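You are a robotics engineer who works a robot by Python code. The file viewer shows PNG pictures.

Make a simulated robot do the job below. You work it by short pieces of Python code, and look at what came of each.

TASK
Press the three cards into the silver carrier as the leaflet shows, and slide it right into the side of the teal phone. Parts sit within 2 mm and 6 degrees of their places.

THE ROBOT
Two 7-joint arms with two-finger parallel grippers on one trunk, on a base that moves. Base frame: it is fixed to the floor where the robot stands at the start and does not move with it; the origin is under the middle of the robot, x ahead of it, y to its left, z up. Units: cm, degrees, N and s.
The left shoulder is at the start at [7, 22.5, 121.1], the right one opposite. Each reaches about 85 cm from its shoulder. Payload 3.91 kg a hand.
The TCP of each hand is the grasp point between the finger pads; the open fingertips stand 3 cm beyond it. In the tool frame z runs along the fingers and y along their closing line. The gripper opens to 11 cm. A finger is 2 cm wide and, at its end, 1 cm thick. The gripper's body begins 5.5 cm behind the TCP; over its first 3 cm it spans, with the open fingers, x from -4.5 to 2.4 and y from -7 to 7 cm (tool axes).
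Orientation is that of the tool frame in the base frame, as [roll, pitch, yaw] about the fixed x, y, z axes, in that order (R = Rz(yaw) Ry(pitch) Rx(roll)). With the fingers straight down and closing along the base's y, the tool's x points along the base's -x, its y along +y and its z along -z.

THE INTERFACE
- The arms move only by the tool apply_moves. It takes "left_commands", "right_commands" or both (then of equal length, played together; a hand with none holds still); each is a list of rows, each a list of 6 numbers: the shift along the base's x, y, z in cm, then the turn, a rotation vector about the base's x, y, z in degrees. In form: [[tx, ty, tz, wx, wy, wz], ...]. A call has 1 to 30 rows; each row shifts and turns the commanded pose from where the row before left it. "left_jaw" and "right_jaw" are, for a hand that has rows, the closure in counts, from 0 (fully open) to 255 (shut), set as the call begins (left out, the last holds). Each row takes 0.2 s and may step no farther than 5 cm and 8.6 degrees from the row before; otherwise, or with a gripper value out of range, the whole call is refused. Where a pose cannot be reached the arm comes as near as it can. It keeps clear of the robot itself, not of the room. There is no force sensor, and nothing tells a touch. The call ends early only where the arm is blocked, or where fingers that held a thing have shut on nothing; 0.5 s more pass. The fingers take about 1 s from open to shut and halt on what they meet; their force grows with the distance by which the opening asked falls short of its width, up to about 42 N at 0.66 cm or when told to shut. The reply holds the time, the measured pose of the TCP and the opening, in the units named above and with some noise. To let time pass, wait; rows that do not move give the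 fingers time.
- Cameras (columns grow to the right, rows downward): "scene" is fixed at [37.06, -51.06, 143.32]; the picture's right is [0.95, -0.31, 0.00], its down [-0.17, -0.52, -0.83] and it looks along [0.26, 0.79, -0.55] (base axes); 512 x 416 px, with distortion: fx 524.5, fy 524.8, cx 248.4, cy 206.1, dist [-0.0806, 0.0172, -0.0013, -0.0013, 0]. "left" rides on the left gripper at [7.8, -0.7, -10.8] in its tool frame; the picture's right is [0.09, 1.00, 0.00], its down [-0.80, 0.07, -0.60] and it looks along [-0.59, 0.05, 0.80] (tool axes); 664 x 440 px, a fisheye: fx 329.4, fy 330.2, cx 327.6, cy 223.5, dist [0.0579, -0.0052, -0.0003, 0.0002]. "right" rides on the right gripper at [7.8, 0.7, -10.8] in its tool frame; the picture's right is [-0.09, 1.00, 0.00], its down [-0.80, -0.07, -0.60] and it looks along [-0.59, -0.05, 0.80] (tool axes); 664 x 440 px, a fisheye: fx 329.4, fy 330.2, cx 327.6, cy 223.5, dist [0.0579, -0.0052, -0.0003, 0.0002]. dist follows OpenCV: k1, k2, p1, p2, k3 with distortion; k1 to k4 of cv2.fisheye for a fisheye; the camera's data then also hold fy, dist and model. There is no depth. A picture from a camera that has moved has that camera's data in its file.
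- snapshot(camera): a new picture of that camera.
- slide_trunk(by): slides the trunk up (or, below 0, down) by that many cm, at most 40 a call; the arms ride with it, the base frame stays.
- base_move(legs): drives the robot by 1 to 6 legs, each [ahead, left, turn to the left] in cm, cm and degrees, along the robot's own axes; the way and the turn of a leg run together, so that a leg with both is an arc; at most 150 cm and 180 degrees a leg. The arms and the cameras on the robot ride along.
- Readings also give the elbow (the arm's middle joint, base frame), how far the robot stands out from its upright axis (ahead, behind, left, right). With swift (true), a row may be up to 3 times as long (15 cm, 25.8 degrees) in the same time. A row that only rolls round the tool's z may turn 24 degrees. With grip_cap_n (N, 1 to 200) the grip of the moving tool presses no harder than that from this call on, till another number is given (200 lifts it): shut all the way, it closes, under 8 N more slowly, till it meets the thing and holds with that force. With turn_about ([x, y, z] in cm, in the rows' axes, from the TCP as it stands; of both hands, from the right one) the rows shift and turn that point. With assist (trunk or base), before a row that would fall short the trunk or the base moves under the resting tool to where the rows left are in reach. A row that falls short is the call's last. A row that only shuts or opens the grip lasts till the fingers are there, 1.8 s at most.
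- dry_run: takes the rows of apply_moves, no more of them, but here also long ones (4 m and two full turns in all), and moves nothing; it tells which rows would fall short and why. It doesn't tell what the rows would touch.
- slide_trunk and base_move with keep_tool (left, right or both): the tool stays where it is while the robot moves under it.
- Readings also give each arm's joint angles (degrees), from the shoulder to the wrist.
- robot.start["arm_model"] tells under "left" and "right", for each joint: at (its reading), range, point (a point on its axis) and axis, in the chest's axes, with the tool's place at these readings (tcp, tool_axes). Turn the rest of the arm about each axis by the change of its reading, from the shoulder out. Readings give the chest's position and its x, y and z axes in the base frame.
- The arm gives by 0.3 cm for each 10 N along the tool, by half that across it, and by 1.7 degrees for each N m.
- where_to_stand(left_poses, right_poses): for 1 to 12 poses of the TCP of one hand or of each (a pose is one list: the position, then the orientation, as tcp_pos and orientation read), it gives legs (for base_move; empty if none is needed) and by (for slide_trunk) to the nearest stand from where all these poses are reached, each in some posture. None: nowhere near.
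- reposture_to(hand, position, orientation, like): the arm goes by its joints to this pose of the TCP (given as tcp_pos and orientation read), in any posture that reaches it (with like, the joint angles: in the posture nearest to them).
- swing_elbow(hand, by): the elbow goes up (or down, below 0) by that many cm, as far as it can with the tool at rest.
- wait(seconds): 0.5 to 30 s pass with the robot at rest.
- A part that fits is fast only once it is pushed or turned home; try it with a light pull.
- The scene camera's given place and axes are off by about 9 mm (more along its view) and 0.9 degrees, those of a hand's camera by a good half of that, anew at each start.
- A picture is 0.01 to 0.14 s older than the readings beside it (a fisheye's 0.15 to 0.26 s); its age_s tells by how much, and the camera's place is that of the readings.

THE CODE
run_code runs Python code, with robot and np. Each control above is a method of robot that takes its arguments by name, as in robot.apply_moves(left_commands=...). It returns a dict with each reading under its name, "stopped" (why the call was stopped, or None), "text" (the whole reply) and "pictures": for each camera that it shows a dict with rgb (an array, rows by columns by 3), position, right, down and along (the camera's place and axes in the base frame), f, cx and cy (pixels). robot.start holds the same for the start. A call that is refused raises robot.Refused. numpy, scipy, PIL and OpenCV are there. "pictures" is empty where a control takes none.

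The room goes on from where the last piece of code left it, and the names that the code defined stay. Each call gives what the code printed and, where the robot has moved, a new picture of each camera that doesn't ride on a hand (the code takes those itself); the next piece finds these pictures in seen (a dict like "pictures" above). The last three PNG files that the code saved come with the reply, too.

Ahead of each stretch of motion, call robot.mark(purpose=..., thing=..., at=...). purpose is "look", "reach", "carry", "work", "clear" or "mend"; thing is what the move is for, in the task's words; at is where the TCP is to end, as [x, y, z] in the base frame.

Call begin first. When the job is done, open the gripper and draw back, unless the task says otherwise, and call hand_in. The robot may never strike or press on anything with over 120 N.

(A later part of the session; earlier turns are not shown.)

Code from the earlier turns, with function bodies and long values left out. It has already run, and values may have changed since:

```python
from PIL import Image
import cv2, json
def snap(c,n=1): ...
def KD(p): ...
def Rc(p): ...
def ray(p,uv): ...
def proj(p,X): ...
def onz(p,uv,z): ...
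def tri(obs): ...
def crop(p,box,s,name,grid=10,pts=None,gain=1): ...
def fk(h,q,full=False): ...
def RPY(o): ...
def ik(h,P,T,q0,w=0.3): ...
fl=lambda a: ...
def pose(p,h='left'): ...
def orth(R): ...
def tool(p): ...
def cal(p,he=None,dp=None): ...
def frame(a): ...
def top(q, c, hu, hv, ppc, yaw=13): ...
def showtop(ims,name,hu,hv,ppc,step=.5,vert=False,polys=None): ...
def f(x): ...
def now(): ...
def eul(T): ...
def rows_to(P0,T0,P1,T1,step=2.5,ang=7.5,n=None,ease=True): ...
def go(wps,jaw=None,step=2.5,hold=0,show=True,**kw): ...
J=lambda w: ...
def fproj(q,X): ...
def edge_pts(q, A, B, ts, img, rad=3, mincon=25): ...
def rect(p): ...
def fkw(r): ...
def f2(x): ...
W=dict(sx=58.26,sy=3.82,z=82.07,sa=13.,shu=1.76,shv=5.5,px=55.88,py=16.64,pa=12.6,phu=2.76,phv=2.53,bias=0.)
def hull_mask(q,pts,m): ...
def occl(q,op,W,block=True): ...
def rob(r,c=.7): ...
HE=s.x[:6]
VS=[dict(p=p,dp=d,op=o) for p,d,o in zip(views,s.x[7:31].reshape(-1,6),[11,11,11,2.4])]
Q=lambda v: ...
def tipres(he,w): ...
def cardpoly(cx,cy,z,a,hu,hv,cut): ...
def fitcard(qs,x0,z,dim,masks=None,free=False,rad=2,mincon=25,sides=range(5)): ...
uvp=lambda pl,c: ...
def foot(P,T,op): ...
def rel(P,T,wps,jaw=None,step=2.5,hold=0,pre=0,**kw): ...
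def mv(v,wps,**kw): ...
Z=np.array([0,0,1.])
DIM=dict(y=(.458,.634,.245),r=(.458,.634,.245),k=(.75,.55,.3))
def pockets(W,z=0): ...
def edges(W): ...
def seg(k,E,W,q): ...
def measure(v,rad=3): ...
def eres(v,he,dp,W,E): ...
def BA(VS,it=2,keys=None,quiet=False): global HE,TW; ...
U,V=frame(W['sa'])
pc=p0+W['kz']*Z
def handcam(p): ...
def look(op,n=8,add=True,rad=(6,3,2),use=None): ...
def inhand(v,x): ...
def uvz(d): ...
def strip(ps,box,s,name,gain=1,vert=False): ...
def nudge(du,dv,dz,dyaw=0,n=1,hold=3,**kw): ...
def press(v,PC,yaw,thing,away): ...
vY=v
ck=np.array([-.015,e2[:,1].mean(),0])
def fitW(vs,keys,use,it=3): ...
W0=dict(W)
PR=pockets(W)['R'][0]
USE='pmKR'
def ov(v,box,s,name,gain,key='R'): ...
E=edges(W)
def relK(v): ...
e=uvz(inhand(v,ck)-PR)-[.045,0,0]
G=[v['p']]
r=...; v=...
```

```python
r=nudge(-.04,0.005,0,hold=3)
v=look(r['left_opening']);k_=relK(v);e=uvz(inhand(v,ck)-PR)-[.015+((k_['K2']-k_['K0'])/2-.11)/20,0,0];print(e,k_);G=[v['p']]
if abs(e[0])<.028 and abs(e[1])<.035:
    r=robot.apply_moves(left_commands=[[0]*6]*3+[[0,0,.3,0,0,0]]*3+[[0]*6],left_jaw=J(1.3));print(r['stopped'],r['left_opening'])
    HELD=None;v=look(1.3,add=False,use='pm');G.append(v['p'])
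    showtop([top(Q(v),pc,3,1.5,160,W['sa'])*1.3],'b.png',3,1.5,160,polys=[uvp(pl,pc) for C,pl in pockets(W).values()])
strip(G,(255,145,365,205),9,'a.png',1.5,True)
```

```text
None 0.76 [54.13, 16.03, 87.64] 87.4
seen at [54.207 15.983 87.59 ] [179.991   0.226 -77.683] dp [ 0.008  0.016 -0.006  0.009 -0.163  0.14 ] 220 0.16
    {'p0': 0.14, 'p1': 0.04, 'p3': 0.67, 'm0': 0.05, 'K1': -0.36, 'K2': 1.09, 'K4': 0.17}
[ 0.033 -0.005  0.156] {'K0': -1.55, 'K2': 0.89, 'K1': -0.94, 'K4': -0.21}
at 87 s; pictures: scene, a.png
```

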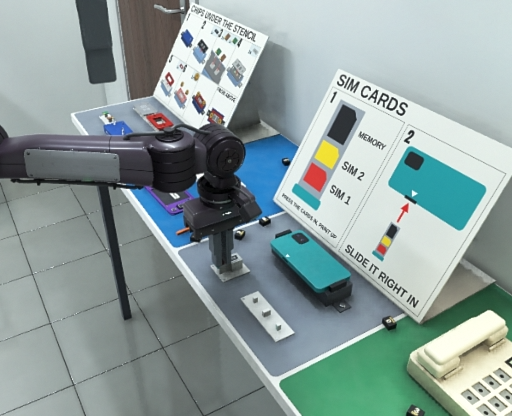

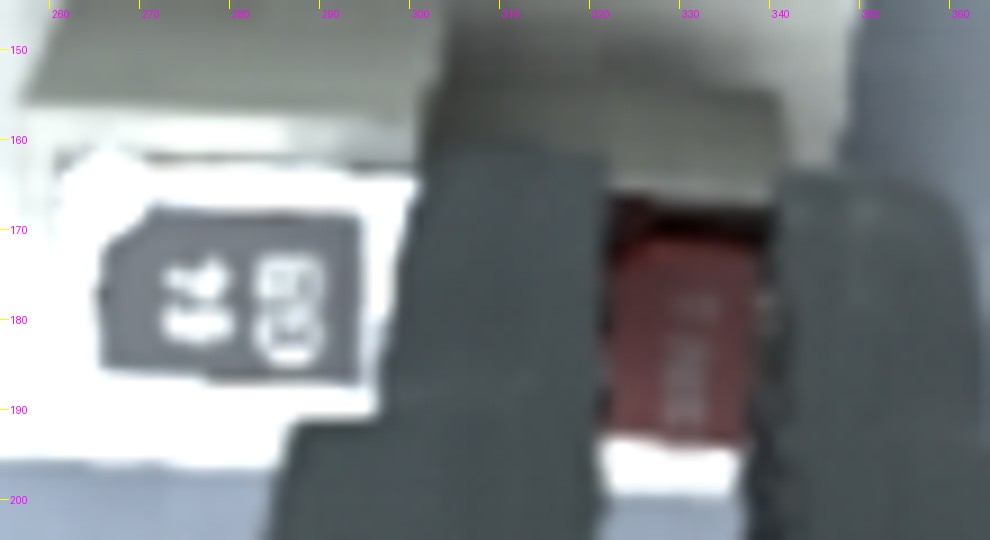

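```python
r=nudge(-.015,0,-.07,hold=3)
v=look(r['left_opening']);k_=relK(v);e=uvz(inhand(v,ck)-PR)-[.015+((k_['K2']-k_['K0'])/2-.11)/20,0,0];print(e,k_);G=[v['p']]
if abs(e[0])<.03 and abs(e[1])<.035:
    r=robot.apply_moves(left_commands=[[0]*6]*3+[[0,0,.3,0,0,0]]*3+[[0]*6],left_jaw=J(1.3));print(r['stopped'],r['left_opening'])
    HELD=None;v=look(1.3,add=False,use='pm');G.append(v['p'])
    showtop([top(Q(v),pc,3,1.5,160,W['sa'])*1.3],'b.png',3,1.5,160,polys=[uvp(pl,pc) for C,pl in pockets(W).values()])
strip(G,(255,145,365,205),9,'a.png',1.5,True)
```

```text
None 0.76 [54.12, 15.97, 87.54] 88.6
seen at [54.107 16.032 87.5  ] [179.918   0.264 -77.671] dp [ 0.025  0.031 -0.038 -0.013 -0.208  0.047] 224 0.15
    {'p0': 0.05, 'p1': 0.05, 'p3': 0.35, 'm0': 0.05, 'K1': -0.31, 'K2': 0.45, 'K4': 0.16}
[-0.02   0.067  0.066] {'K0': -0.72, 'K2': 0.21, 'K1': -0.82, 'K4': -0.37}
at 89 s; pictures: scene, a.png
```

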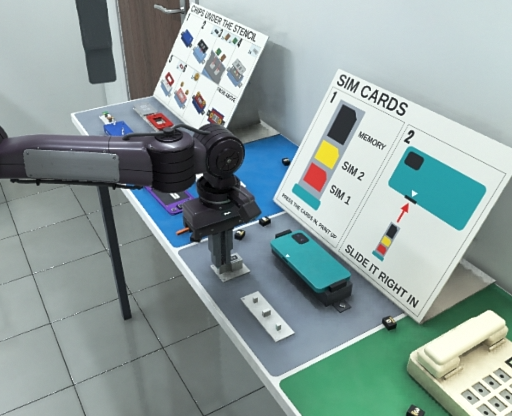

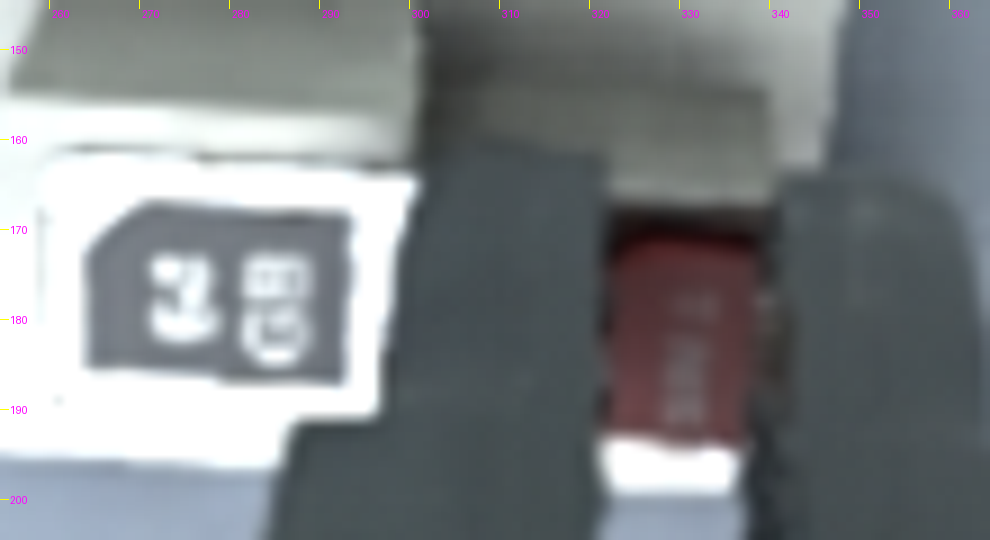

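```python
q=Q(v);C=inhand(v,ck)
for nm,X in dict(pocket_near=PR-.04*Z-.655*V,pocket_far=PR-.04*Z+.655*V,out_near=PR-.04*Z-.8*V,out_far=PR-.04*Z+.8*V,card_bot_near=C-.615*V,card_top_near=C-.615*V+.07*Z,card_top_far=C+.615*V+.07*Z).items():print(nm,fproj(q,X))
vl=[x for x in VS if x['use']=='sm'][-1]
for x in(vl,VS[-7],VS[-6],v):
    a=x['p']['rgb'];print('R',a[164:176,331:335,0].mean(1).round(0),'G',a[164:176,331:335,1].mean(1).round(0),'far G',a[190:199,326:331,1].mean(1).round(0))
```

```text
pocket_near [[330.479 169.456]]
pocket_far [[328.357 192.085]]
out_near [[330.725 166.839]]
out_far [[328.133 194.479]]
card_bot_near [[330.059 172.359]]
card_top_near [[330.067 173.035]]
card_top_far [[328.074 194.322]]
R [134. 131. 128. 124. 120. 118. 117. 115. 104.  80.  55.  49.] G [137. 135. 132. 128. 123. 121. 118. 111.  92.  58.  26.  17.] far G [39. 35. 29. 27. 41. 68. 85. 88. 90.]
R [43. 44. 43. 43. 42. 46. 55. 66. 69. 64. 57. 55.] G [47. 48. 47. 47. 46. 48. 53. 55. 49. 39. 34. 36.] far G [ 59.  58.  54.  57.  74.  98. 111. 112. 112.]
R [38. 32. 19.  8.  7.  9. 12. 25. 43. 52. 54. 52.] G [39. 32. 19.  9.  8.  8.  7. 11. 22. 29. 33. 34.] far G [ 55.  54.  52.  67.  92.  99. 100. 101. 102.]
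R [78. 83. 86. 69. 39. 26. 22. 25. 41. 53. 56. 55.] G [82. 87. 89. 70. 38. 22. 13.  9. 19. 30. 35. 36.] far G [ 56.  55.  52.  73. 118. 161. 183. 183. 175.]
at 89 s; pictures: none, as the robot has not moved
```

```python
r=robot.apply_moves(left_commands=[[0]*6]*3+[[0,0,.3,0,0,0]]*3+[[0]*6],left_jaw=J(1.3));print(r['stopped'],r['left_opening'])
HELD=None;v=look(1.3,add=False,use='pm')
showtop([top(Q(v),pc,3,1.5,160,W['sa'])*1.5],'b.png',3,1.5,160,polys=[uvp(pl,pc) for C,pl in pockets(W).values()])
strip([v['p']],(255,140,365,205),10,'a.png',1.6,True)
```

```text
None 1.26
seen at [54.168 16.087 88.337] [179.824   0.308 -77.706] dp [-0.034  0.024 -0.151  0.042  0.019 -0.019] 175 0.16
    {'p0': -0.04, 'p1': -0.06, 'p3': 0.35, 'm0': 0.06}
at 91 s; pictures: scene, b.png, a.png
```

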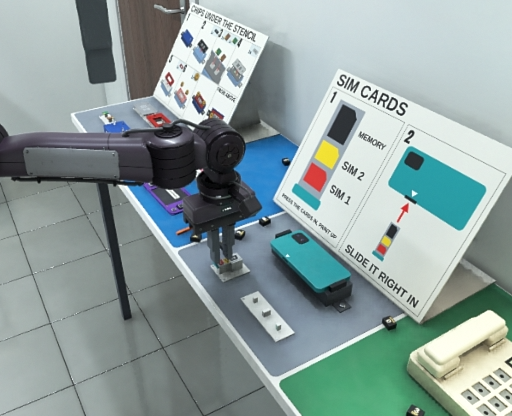

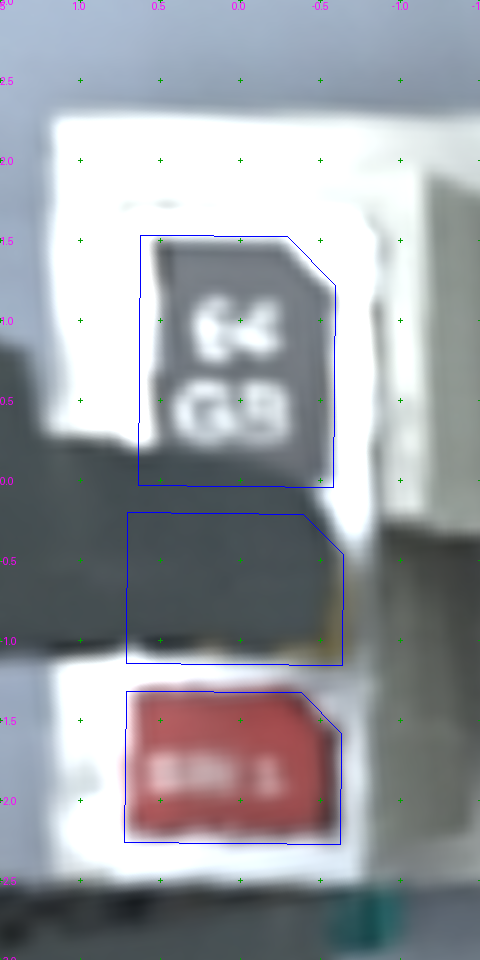

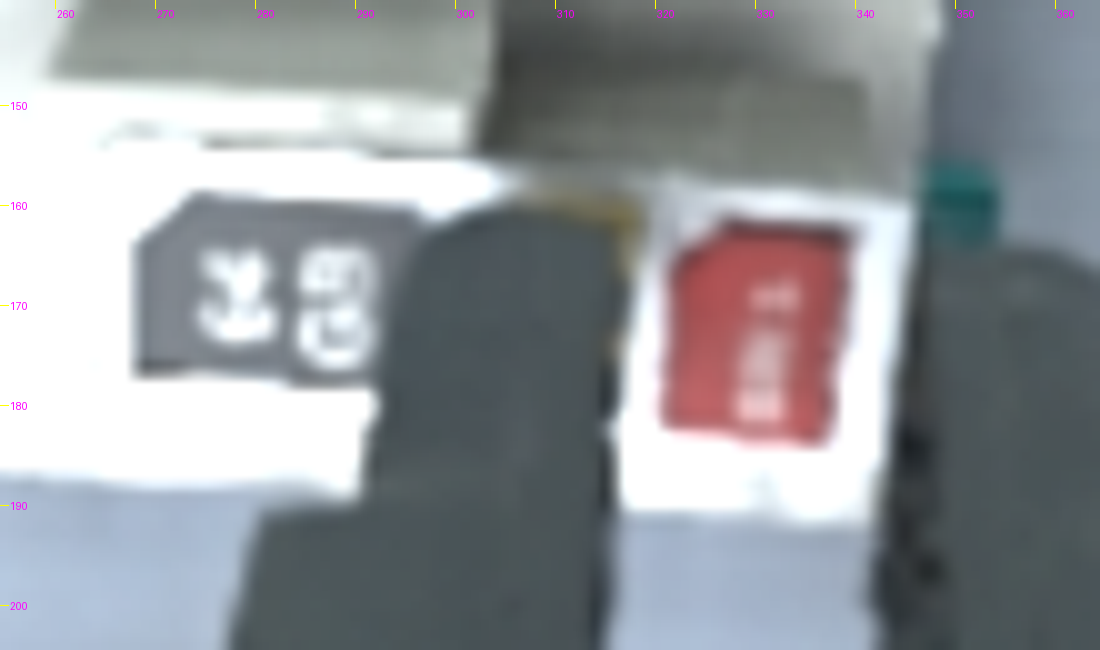

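```python
vb=v;PC=PR+.42*U
robot.mark(purpose='work',thing='the red card',at=fl(PC+3*Z))
r=mv(v,[(PC+3.6*Z,192.3)],jaw=255,grip_cap_n=20,hold=2)
v=look(0,use='spm');e=uvz(Q(v)['P']-3*Z-PC);print(e)
crop(v['p'],(0,0,664,440),2,'a.png',grid=50)
crop(v['p'],(270,110,400,230),8,'b.png',gain=1.2)
```

```text
aim [54.477 16.295 88.035] [-180.     0.  -167.7] read [54.42, 16.35, 88.03] [179.9, -0.1, -168.2] open 0.01 [3.3, -0.3, -6.1, 86.7, -16.0, -90.1, 33.9] trunk [-88.5, 5.5] t 93.8
seen at [54.374 16.324 88.133] [ 179.948   -0.202 -168.216] dp [ 0.114  0.032 -0.1   -0.004  0.    -0.087] 540 0.15
    {'s0': 0.05, 's1': -0.04, 's2': -0.14, 's3': 0.15, 'p0': -0.35, 'p2': -0.06, 'p3': -0.24, 'm0': 0.06}
[-0.095  0.051  0.699]
at 94 s; pictures: scene, a.png, b.png
```

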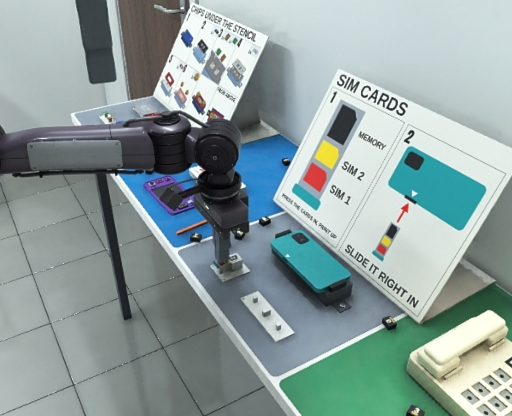

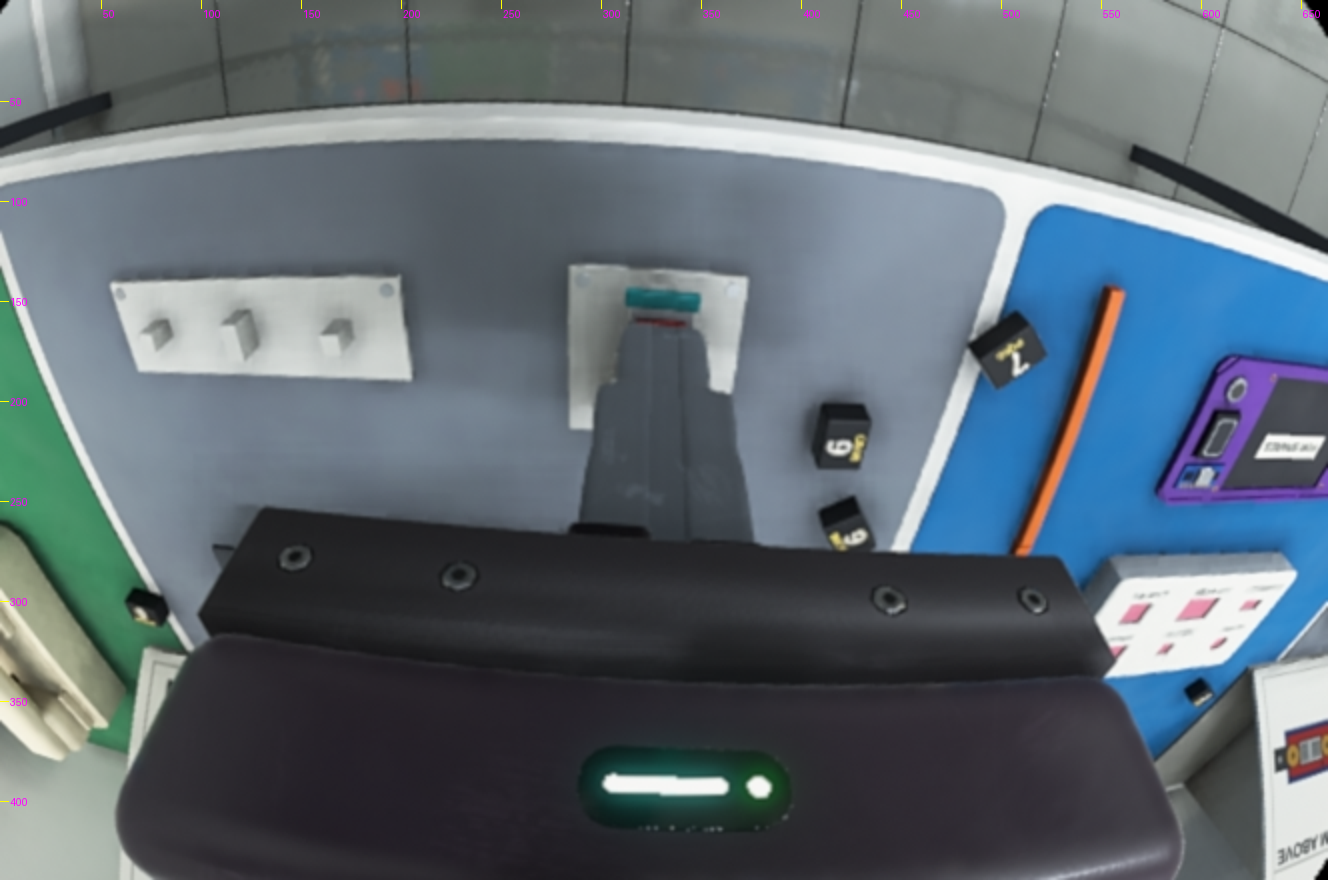

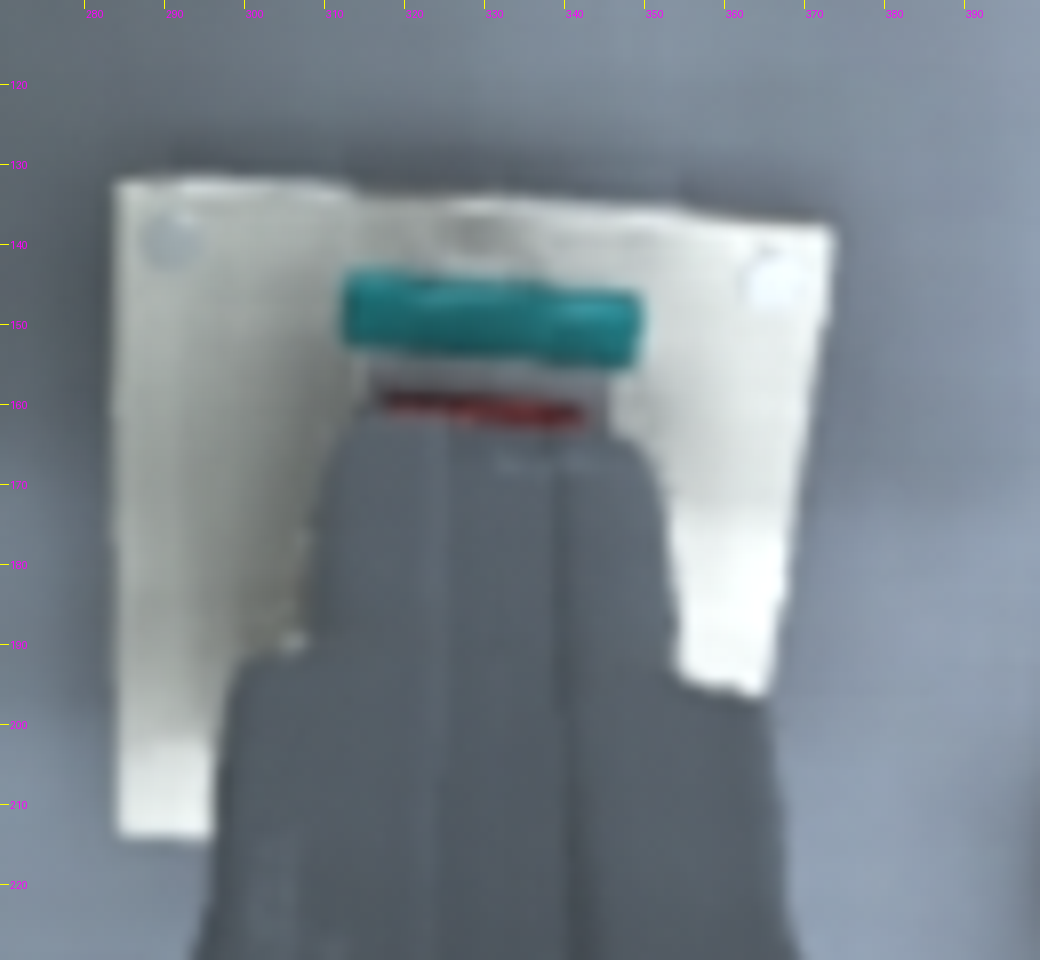

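```python
d=.13*U-.03*V
r=robot.apply_moves(left_commands=[fl(np.r_[d[:2],-.2,0,0,.3])]+[[0,0,-.25,0,0,0]]*4+[[0]*6]*3)
v1=look(0,use='spm',add=False);print(uvz(Q(v1)['P']-3*Z-PC))
robot.mark(purpose='reach',thing='the silver carrier',at=fl(PR-.7*U+2.5*Z))
d=-.45*U
r=robot.apply_moves(left_commands=[[0,0,.55,0,0,0]]*2)
r=robot.apply_moves(left_commands=[fl(np.r_[d[:2],.1,0,0,0])]*2+[[0]*6]*2,left_jaw=J(3.0))
v=look(3.0,use='spm');print(uvz(Q(v)['P']-3*Z-PR))
strip([v1['p'],v['p']],(290,135,370,245),8,'a.png',1.4)
showtop([top(Q(x),pc,3,1.5,140,W['sa'])*1.4 for x in(vY,vb,v)],'b.png',3,1.5,140,polys=[uvp(pl,pc) for C,pl in pockets(W).values()])
S=snap('scene',6);crop(S,(195,225,275,295),12,'c.png',gain=1.3)
```

```text
seen at [54.639 16.302 87.409] [-179.96    -0.025 -167.715] dp [-0.119  0.056  0.02  -0.014  0.02  -0.136] 554 0.15
    {'s0': 0.15, 's1': 0.05, 's2': 0.05, 's3': 0.15, 'p0': -0.05, 'p2': 0.05, 'p3': -0.35, 'm0': 0.05}
[ 0.159 -0.029 -0.026]
seen at [53.782 15.983 88.286] [ 179.924   -0.236 -167.673] dp [ 0.042 -0.038  0.056 -0.064 -0.014 -0.046] 464 0.15
    {'s0': 0.06, 's1': 0.06, 's2': 0.06, 's3': 0.2, 'p0': -0.46, 'p2': 0.27, 'p3': -0.15, 'm0': 0.05}
[-0.327 -0.153  0.851]
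at 97 s; pictures: scene, a.png, b.png, c.png
```

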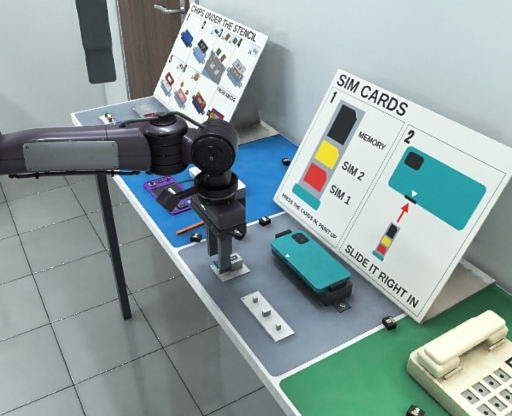

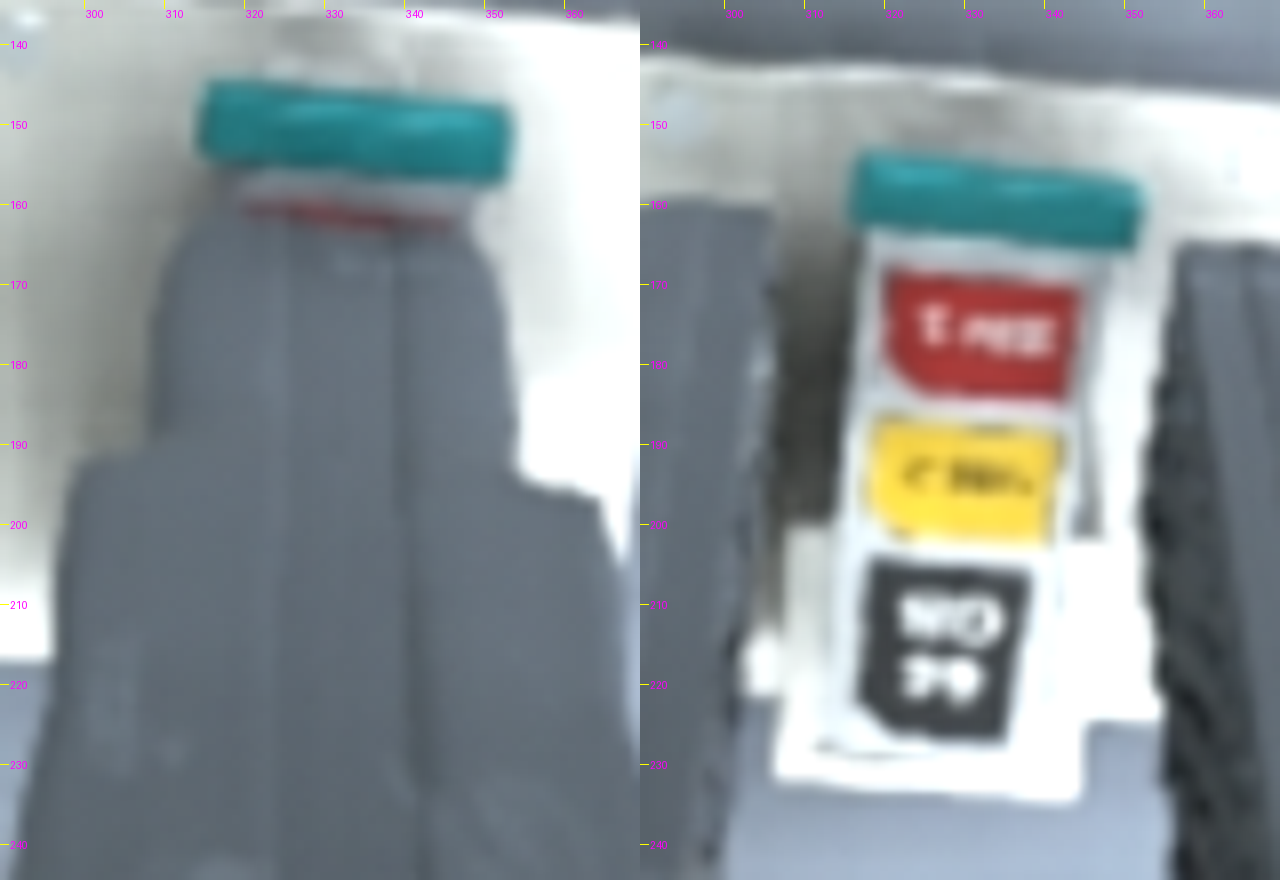

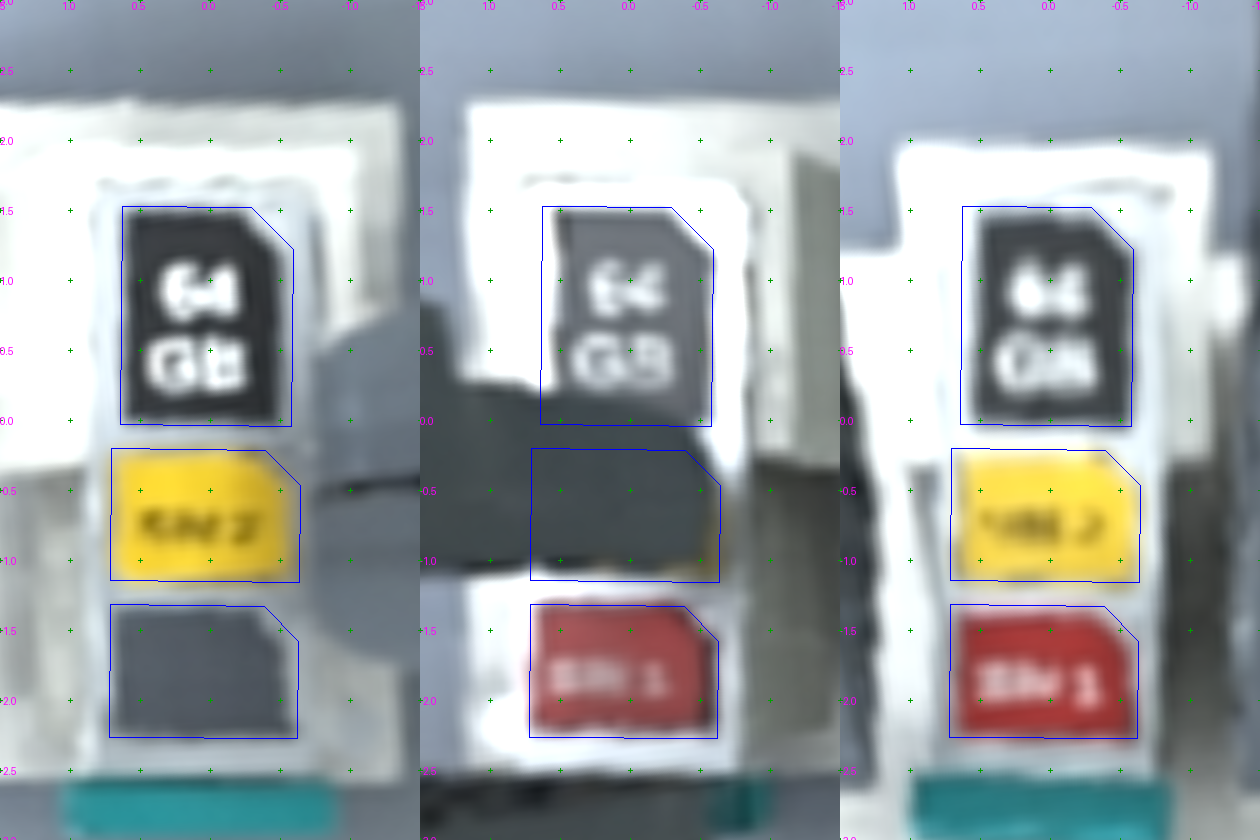

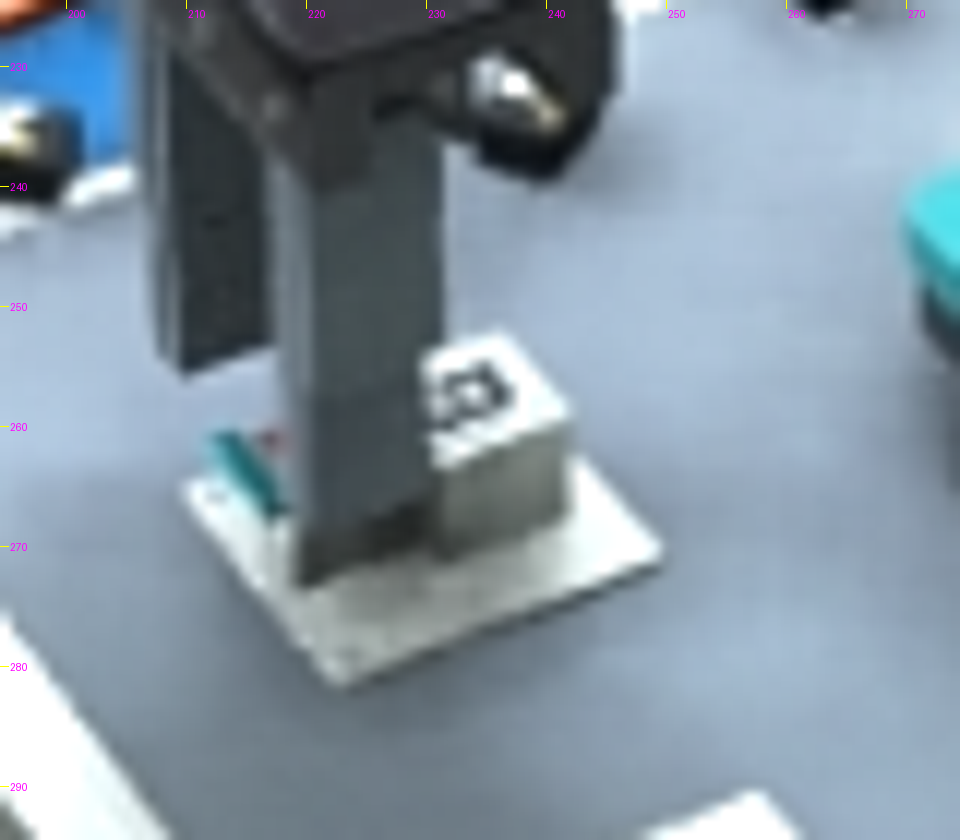

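```python
vC=v
tp=np.array([65.1,12.6,85.7])
cand=[]
for i,x in enumerate(VS):
    uv=fproj(Q(x),tp-.4*Z-.6*U)[0]
    if 10<uv[0]<650 and 10<uv[1]<250+.06*(uv[0]-100) and occl(Q(x),x['op'],W,False)[int(uv[1]),int(uv[0])]==0:cand.append(i);print(i,uv,uvz(Q(x)['position']-tp))
o=[]
for i in cand:
    q=Q(VS[i]);uv=fproj(q,tp)[0];x0,y0=np.round(uv).astype(int)
    if y0+10>250+.06*(x0-100)+2 or y0<13:continue
    a=q['rgb'][y0-12:y0+13,x0-12:x0+13,0];w=np.clip(a-(np.median(a)+.4*(a.max()-np.median(a))),0,None);yy,xx=np.mgrid[-12:13,-12:13]
    o.append((q,np.array([x0+(w*xx).sum()/w.sum(),y0+(w*yy).sum()/w.sum()])))
tp,er=tri(o[1:]);print(tp,er)
def side(q,C,a,hv,hz,ppc):
    U_,V_=frame(a);zs=np.arange(hz,-hz,-1/ppc);vs=np.arange(hv,-hv,-1/ppc)
    X=C+zs[:,None,None]*Z+vs[None,:,None]*V_;uv=fproj(q,X.reshape(-1,3)).reshape(len(zs),len(vs),2).astype(np.float32)
    return cv2.remap(q['rgb'].astype(np.float32),uv[...,0],uv[...,1],cv2.INTER_CUBIC)
showtop([top(Q(VS[i]),tp-2.5*V,2,8,80,W['sa']) for i in (2,5,7)],'a.png',2,8,80,vert=True)
```

```text
0 [250.292 228.309] [-32.245  17.846  43.461]
2 [377.014 230.154] [-20.434  -5.998  20.813]
3 [436.315 258.146] [-15.338  -1.625  13.92 ]
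4 [261.089 194.757] [-32.24   17.881  54.336]
5 [454.053 249.896] [-15.077  -1.032  13.747]
6 [453.462 248.823] [-14.995  -0.969  13.786]
7 [531.533  90.607] [-9.437  1.964 12.44 ]
8 [542.299 103.208] [-9.332  2.109 11.272]
9 [548.038 105.378] [-9.376  1.99  10.994]
10 [549.624 104.946] [-9.419  2.024 10.945]
11 [458.607 242.883] [-8.323 10.078 12.162]
12 [467.446 261.915] [-8.449 10.016 10.693]
13 [432.314 267.511] [-8.185 13.276 13.861]
22 [449.359 268.296] [-9.635 13.572 14.006]
27 [566.641  10.998] [-9.16  -1.066 10.986]
30 [134.282  63.75 ] [-9.484 -2.426 14.352]
31 [127.811  62.458] [-9.419 -2.293 13.681]
32 [127.066  65.511] [-9.206 -2.344 13.236]
33 [126.683  65.158] [-9.196 -2.331 13.181]
34 [126.855  65.322] [-9.194 -2.337 13.192]
35 [127.411  64.857] [-9.19  -2.325 13.228]
36 [124.267  63.894] [-9.262 -2.263 13.131]
[65.091 12.68  85.912] [array([0.4, 0.3]), array([ 0.2, -0. ]), array([ 0.6, -0. ]), array([0.3, 0. ]), array([ 0.3, -0.3]), array([ 0.2, -0.3]), array([0.5, 0.1]), array([ 0.4, -0. ]), array([-0.7,  0.4]), array([-0. , -0.3]), array([-0. , -0.2]), array([-0.1, -0.6]), array([ 0.3, -0.9]), array([ 0.1, -0.5]), array([ 0. , -0.6]), array([ 0.2, -0.5]), array([-0. , -0.4])]
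at 97 s; pictures: a.png
```

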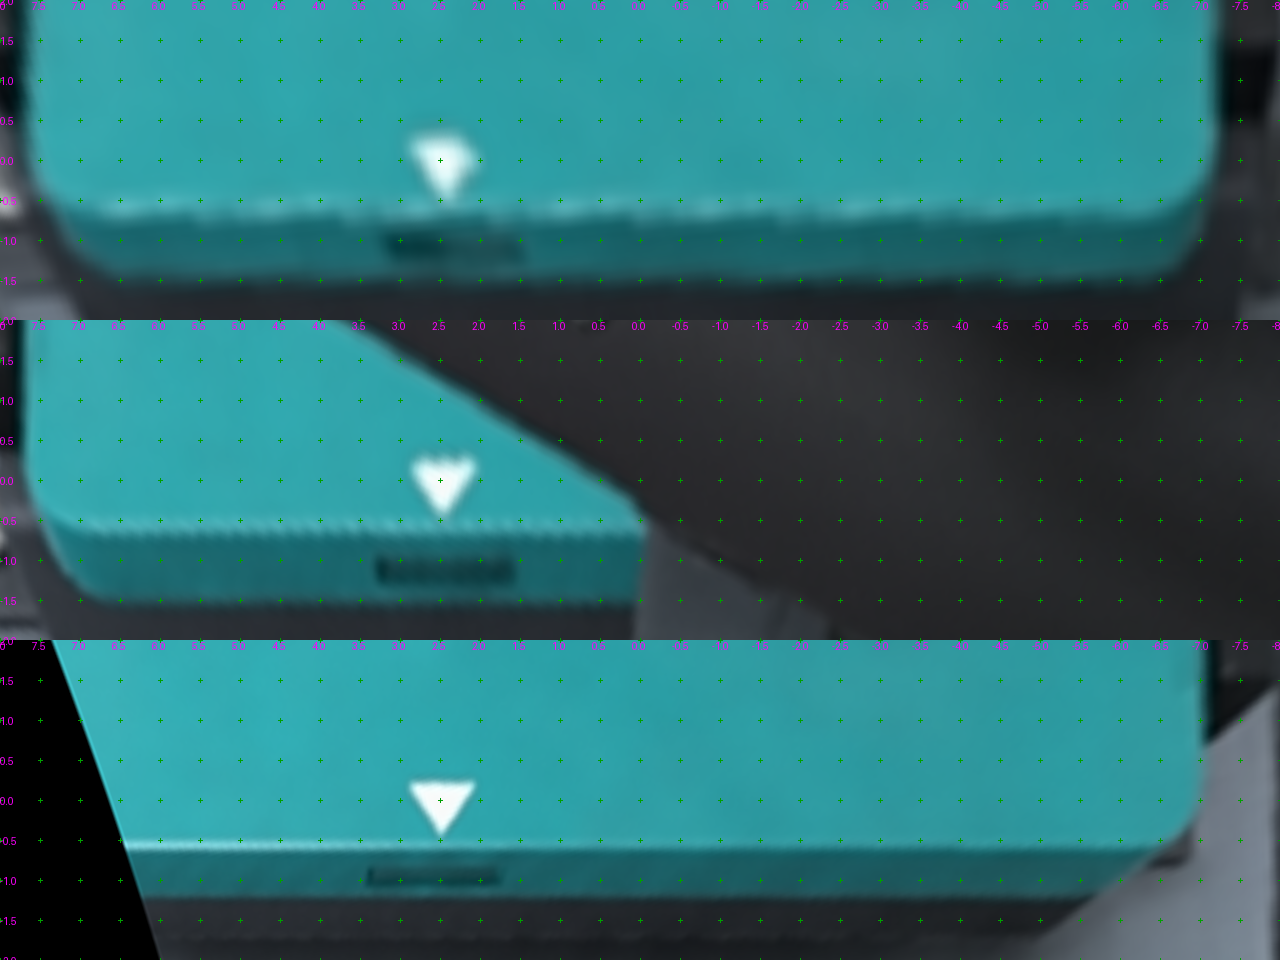

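```python
C0=tp-.58*U-.45*Z
ims=[side(Q(VS[i]),C0,W['sa'],1.5,.7,200)*1.9 for i in (3,5,6,7,9,11,30,36)]
showtop(ims[:4],'/tmp/a.bmp',.7,1.5,200,step=.2,vert=True);showtop(ims[4:],'/tmp/b.bmp',.7,1.5,200,step=.2,vert=True)
Image.fromarray(np.concatenate([np.array(Image.open('/tmp/a.bmp')),np.array(Image.open('/tmp/b.bmp'))],1)).save('a.png')
C1=pc-.8*V-.5*U-.3*Z
showtop([side(Q(VS[i]),C1,W['sa']+90,3,.7,200)*1.4 for i in (3,5,6)],'b.png',.7,3,200,step=.2,vert=True)
```

```text
at 97 s; pictures: a.png, b.png
```

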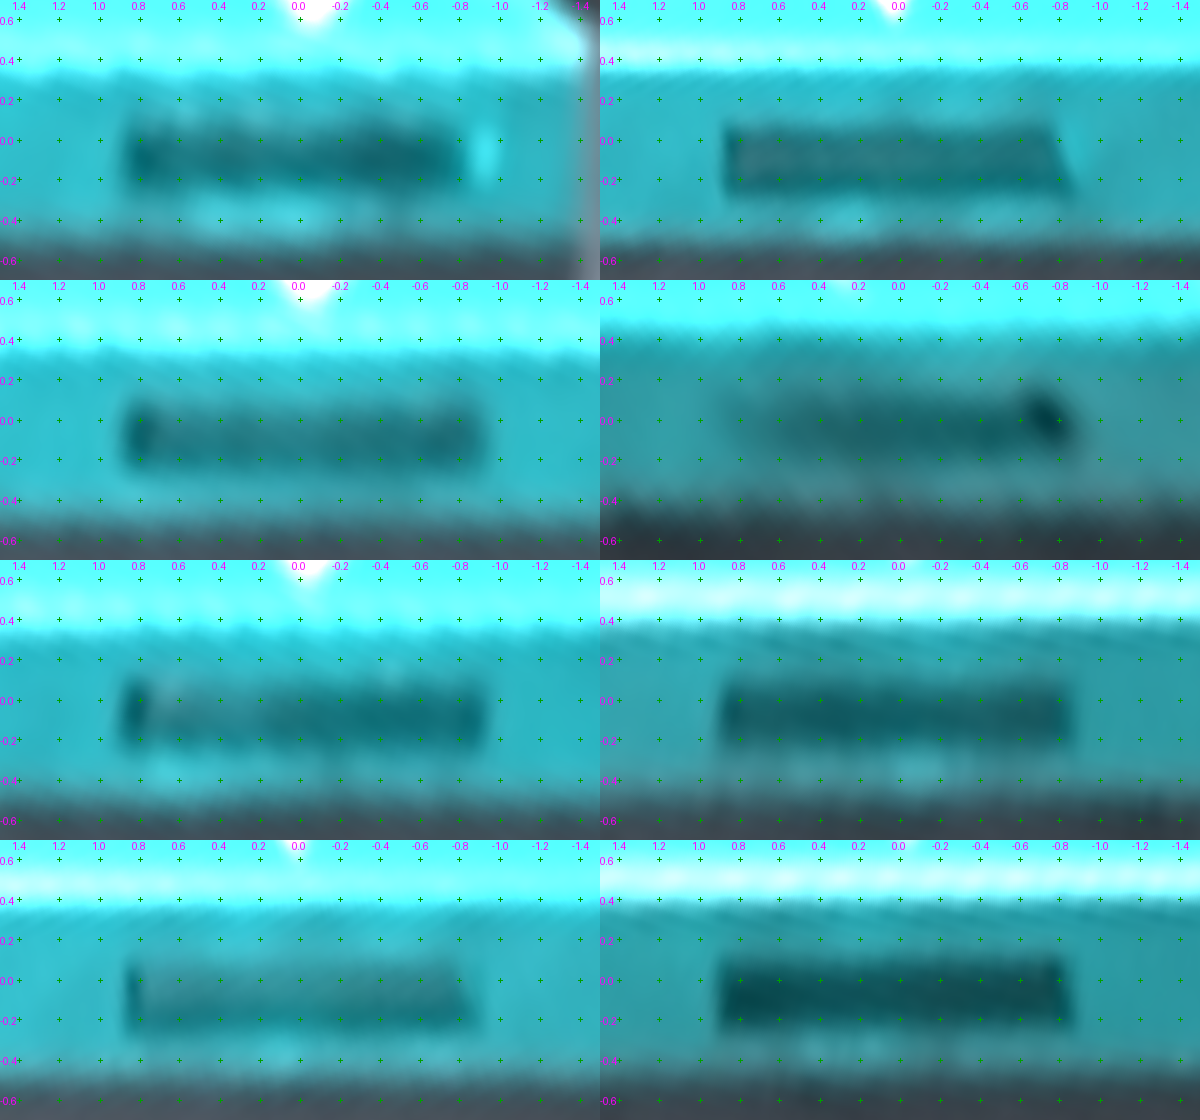

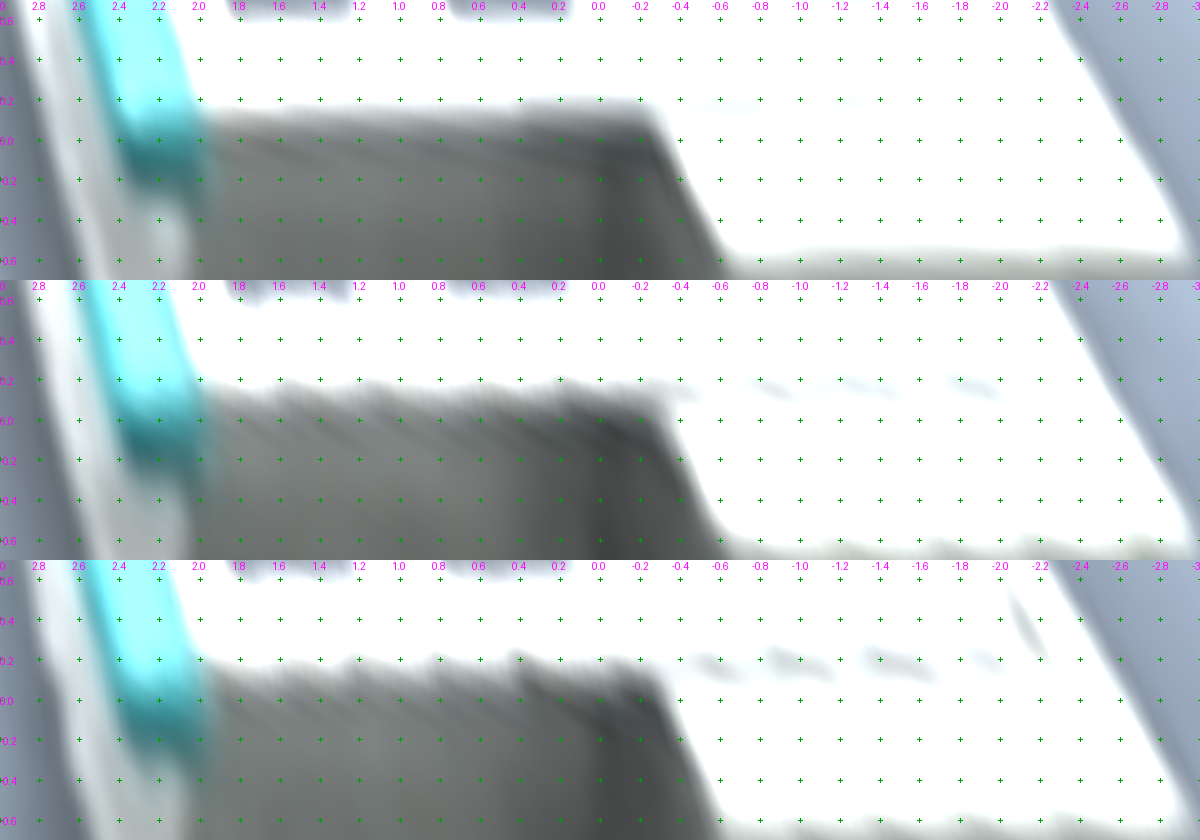

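```python
edges2=edges
W.update(fx=C0[0],fy=C0[1],fz=85.37,fa=12.58,ft=.46,fb=-.42,fs=.175,tz=.54,tu0=.1,tu1=.82,tw=.43)
def edges(W):
    E=edges2(W);U,V=frame(W['fa']);C=np.array([W['fx'],W['fy'],W['fz']])
    E['f0']=(C+W['ft']*Z+4*V,C+W['ft']*Z-8.5*V);E['f1']=(C+W['fb']*Z+4*V,C+W['fb']*Z-8.5*V)
    E['f2']=(C+W['fs']*Z+.8*V,C+W['fs']*Z-.8*V);E['f3']=(C-W['fs']*Z-.8*V,C-W['fs']*Z+.8*V)
    T=C+W['tz']*Z;a,b,c_=T+W['tu0']*U,T+W['tu1']*U-W['tw']*V,T+W['tu1']*U+W['tw']*V
    E['t0']=(a,b);E['t1']=(b,c_);E['t2']=(c_,a)
    return E
def measure(v,rad=3):
    q=cal(v['p'],HE,v['dp']);img=q['rgb'].min(2);M={};m=occl(q,v['op'],W);m2=occl(q,v['op'],W,False);use=v.setdefault('use',USE);E=edges(W)
    lum=q['rgb']@[.299,.587,.114]
    if 'mask' in v:m=m|v['mask'];m2=m2|v['mask']
    for k in E:
        if k[0] not in use:continue
        A,B=seg(k,E,W,q)
        n=int(np.linalg.norm(np.diff(fproj(q,[A,B]),axis=0))/1.5);n=min(max(n,6),150 if k[0]!='f' else 70);e=.06 if k[0] in 'spmf' else .15
        if k[0]=='t':n=14
        t,mm,nn,hi,lo=edge_pts(q,A,B,np.linspace(e,1-e,n),lum if k[0] in 'ft' else img,rad if k[0] not in 'KYRf' else min(rad,3 if k[0]!='f' else 1.6),18 if k[0]!='f' else 9)
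        ok=(m if k[0] in 'spm' else m2)[np.round(mm[:,1]).astype(int),np.round(mm[:,0]).astype(int)]==0
        if ok.sum()>3:M[k]=(t[ok],mm[ok],nn[ok])
    v['M']=M
sel=[0,1,2,3,4,5,6,7,8,9,10,11,12,13,17,18,19,22,25,26,27,30,32,36,37,38]
VB=[]
for i in sel:
    x=VS[i];x['use']='spmft'+('KYR' if i in(3,5,6,11,12) else '');VB.append(x)
VS[19]['touch']=True;VS[27]['touch']=True
print([(i,round(Q(VS[i])['P'][2],2)) for i in sel])
Wold=dict(W);HEold=HE.copy();W.update({k:W0[k] for k in('ku','kv','ka')})
import time;t0=time.time();BA(VB,1);print(time.time()-t0)
```

```text
[(0, np.float64(117.79)), (1, np.float64(96.11)), (2, np.float64(96.02)), (3, np.float64(88.26)), (4, np.float64(128.66)), (5, np.float64(88.06)), (6, np.float64(88.08)), (7, np.float64(86.83)), (8, np.float64(85.64)), (9, np.float64(85.3)), (10, np.float64(85.29)), (11, np.float64(86.5)), (12, np.float64(85.03)), (13, np.float64(88.15)), (17, np.float64(86.78)), (18, np.float64(85.57)), (19, np.float64(85.34)), (22, np.float64(88.34)), (25, np.float64(87.1)), (26, np.float64(85.51)), (27, np.float64(85.32)), (30, np.float64(88.72)), (32, np.float64(87.59)), (36, np.float64(87.5)), (37, np.float64(88.13)), (38, np.float64(88.29))]
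HE [ 0.168 -0.007 -0.563  0.219 -0.347  0.247] 0.9236056781753835 {'sx': 58.178, 'sy': 3.754, 'z': 82.356, 'sa': 12.663, 'shu': 1.733, 'shv': 5.477, 'px': 55.815, 'py': 16.517, 'pa': 12.682, 'phu': 2.737, 'phv': 2.48, 'bias': 0.113, 'mu': -5.625, 'mz': -0.282, 'ma': 12.65, 'ku': 0.743, 'kv': 0.002, 'kz': 2.109, 'ka': 12.635, 'u2': -1.42, 'u1': -2.534, 'hk': 0.775, 'wk': 0.598, 'hs': 0.468, 'ws': 0.661, 'dep': 0.058, 'cw': 0.8, 'fx': 64.579, 'fy': 12.549, 'fz': 85.322, 'fa': 12.707, 'ft': 0.503, 'fb': -0.397, 'fs': 0.18, 'tz': 0.571, 'tu0': 0.138, 'tu1': 0.774, 'tw': 0.431} tips [ 0.325  0.142  0.351 -0.532 -0.29  -0.37  -0.899  0.31   0.912  0.306 -0.141 -0.141]
[ 37.717  23.72  117.726] [ 0.102 -0.039 -0.072  0.    -0.033 -0.019] 265 0.17
[47.124  4.939 96.076] [ 0.015 -0.064 -0.01   0.036  0.159 -0.097] 344 0.2
[55.115  5.08  96.036] [-0.001  0.024  0.006  0.056 -0.086 -0.053] 646 0.19
[58.419  6.69  88.277] [-0.009 -0.025  0.059  0.021  0.013  0.073] 759 0.12
[ 37.7    23.75  128.612] [ 0.11  -0.023 -0.025 -0.016 -0.094  0.036] 268 0.2
[58.342  6.394 88.083] [ 0.008 -0.035 -0.064 -0.012  0.013 -0.079] 785 0.12
[58.384  6.453 88.105] [ 0.008  0.066 -0.031 -0.054  0.099 -0.087] 784 0.11
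[57.916  4.774 86.882] [ 0.032  0.133  0.035 -0.054 -0.131  0.011] 492 0.12
[58.011  4.972 85.686] [ 0.016 -0.03   0.137 -0.037  0.032  0.15 ] 461 0.11
[57.943  4.929 85.355] [-0.064  0.042  0.051  0.224  0.111  0.082] 445 0.11
[57.904  4.89  85.349] [-0.02  -0.004  0.06  -0.035 -0.001  0.055] 438 0.1
[57.265 12.976 86.517] [-0.04   0.02   0.037  0.02  -0.003  0.073] 647 0.17
[57.25  12.921 85.051] [-0.08   0.073  0.006  0.03  -0.239  0.055] 556 0.18
[56.653 16.176 88.158] [-0.025 -0.062 -0.098 -0.013 -0.018 -0.022] 241 0.17
[58.732  6.925 86.798] [-0.052  0.034 -0.041 -0.073  0.111  0.04 ] 543 0.13
[58.916  6.737 85.6  ] [ 0.014  0.014 -0.068 -0.084  0.085 -0.09 ] 530 0.11
[58.731  6.802 85.366] [ 0.037  0.086  0.    -0.036  0.148  0.018] 527 0.15
[55.266 16.137 88.347] [-0.023 -0.077  0.02  -0.067 -0.079  0.003] 242 0.16
[58.171  1.633 87.148] [-0.069  0.048  0.028 -0.055  0.001  0.069] 480 0.09
[58.391  1.716 85.55 ] [-0.015  0.099  0.114 -0.039 -0.06   0.045] 492 0.09
[58.367  1.81  85.359] [-0.019 -0.032 -0.092 -0.107 -0.02   0.026] 501 0.1
[53.956 15.804 88.776] [ 0.083 -0.087  0.021  0.074 -0.025  0.046] 387 0.11
[54.188 15.903 87.634] [ 0.039  0.021  0.061  0.094  0.023 -0.119] 403 0.1
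[54.106 15.994 87.554] [ 0.024 -0.006  0.017  0.041 -0.047  0.009] 395 0.09
[54.396 16.303 88.12 ] [ 0.136  0.011 -0.113  0.004  0.024 -0.087] 540 0.16
[53.808 15.965 88.259] [ 0.069 -0.057  0.029 -0.086 -0.005 -0.055] 464 0.15
9.995158672332764
at 97 s; pictures: none, as the robot has not moved
```

```python
U,V=frame(W['sa']);p0=np.array([W['px'],W['py'],W['z']]);pc=p0+W['kz']*Z
fitW([vC],['ku','kv','ka'],'KYR')
PK=pockets(W)['K'][0];Uk,Vk=frame(W['ka']);Pc=PK-3.88*Uk+(3-.5)*Z
robot.mark(purpose='reach',thing='the silver carrier',at=fl(Pc))
r=mv(vC,[(Pc+.7*Z,W['ka']+180,.6),(Pc,W['ka']+180,.4)],jaw=J(2.6),hold=3)
USE='spm';v=look(r['left_opening']);print(uvz(Q(v)['P']-Pc))
crop(v['p'],(280,140,380,275),8,'a.png',gain=1.3)
```

```text
{'ku': 0.743, 'kv': -0.006, 'ka': 11.713}
{'K0': 0.11, 'K1': -0.79, 'K2': 0.22, 'K4': -0.19, 'Y0': 0.31, 'Y1': 0.01, 'Y2': 0.02, 'Y4': -0.38, 'R0': 0.01, 'R1': -0.45, 'R2': 0.02, 'R4': -0.57}
aim [52.742 15.887 86.965] [-180.       0.    -168.287] read [52.7, 15.96, 86.92] [-179.9, -0.2, -168.1] open 2.6 [0.3, 0.4, -7.3, 88.0, -15.4, -88.1, 34.5] trunk [-88.5, 5.5] t 99.1
seen at [52.749 15.945 86.882] [-179.963   -0.138 -168.144] dp [ 0.04  -0.191  0.027 -0.018  0.03  -0.051] 389 0.21
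    {'s0': 0.3, 's1': 0.02, 's2': 0.04, 's3': 0.27, 'p3': -0.7, 'm0': 0.03}
[ 0.02   0.055 -0.082]
at 99 s; pictures: scene, a.png
```

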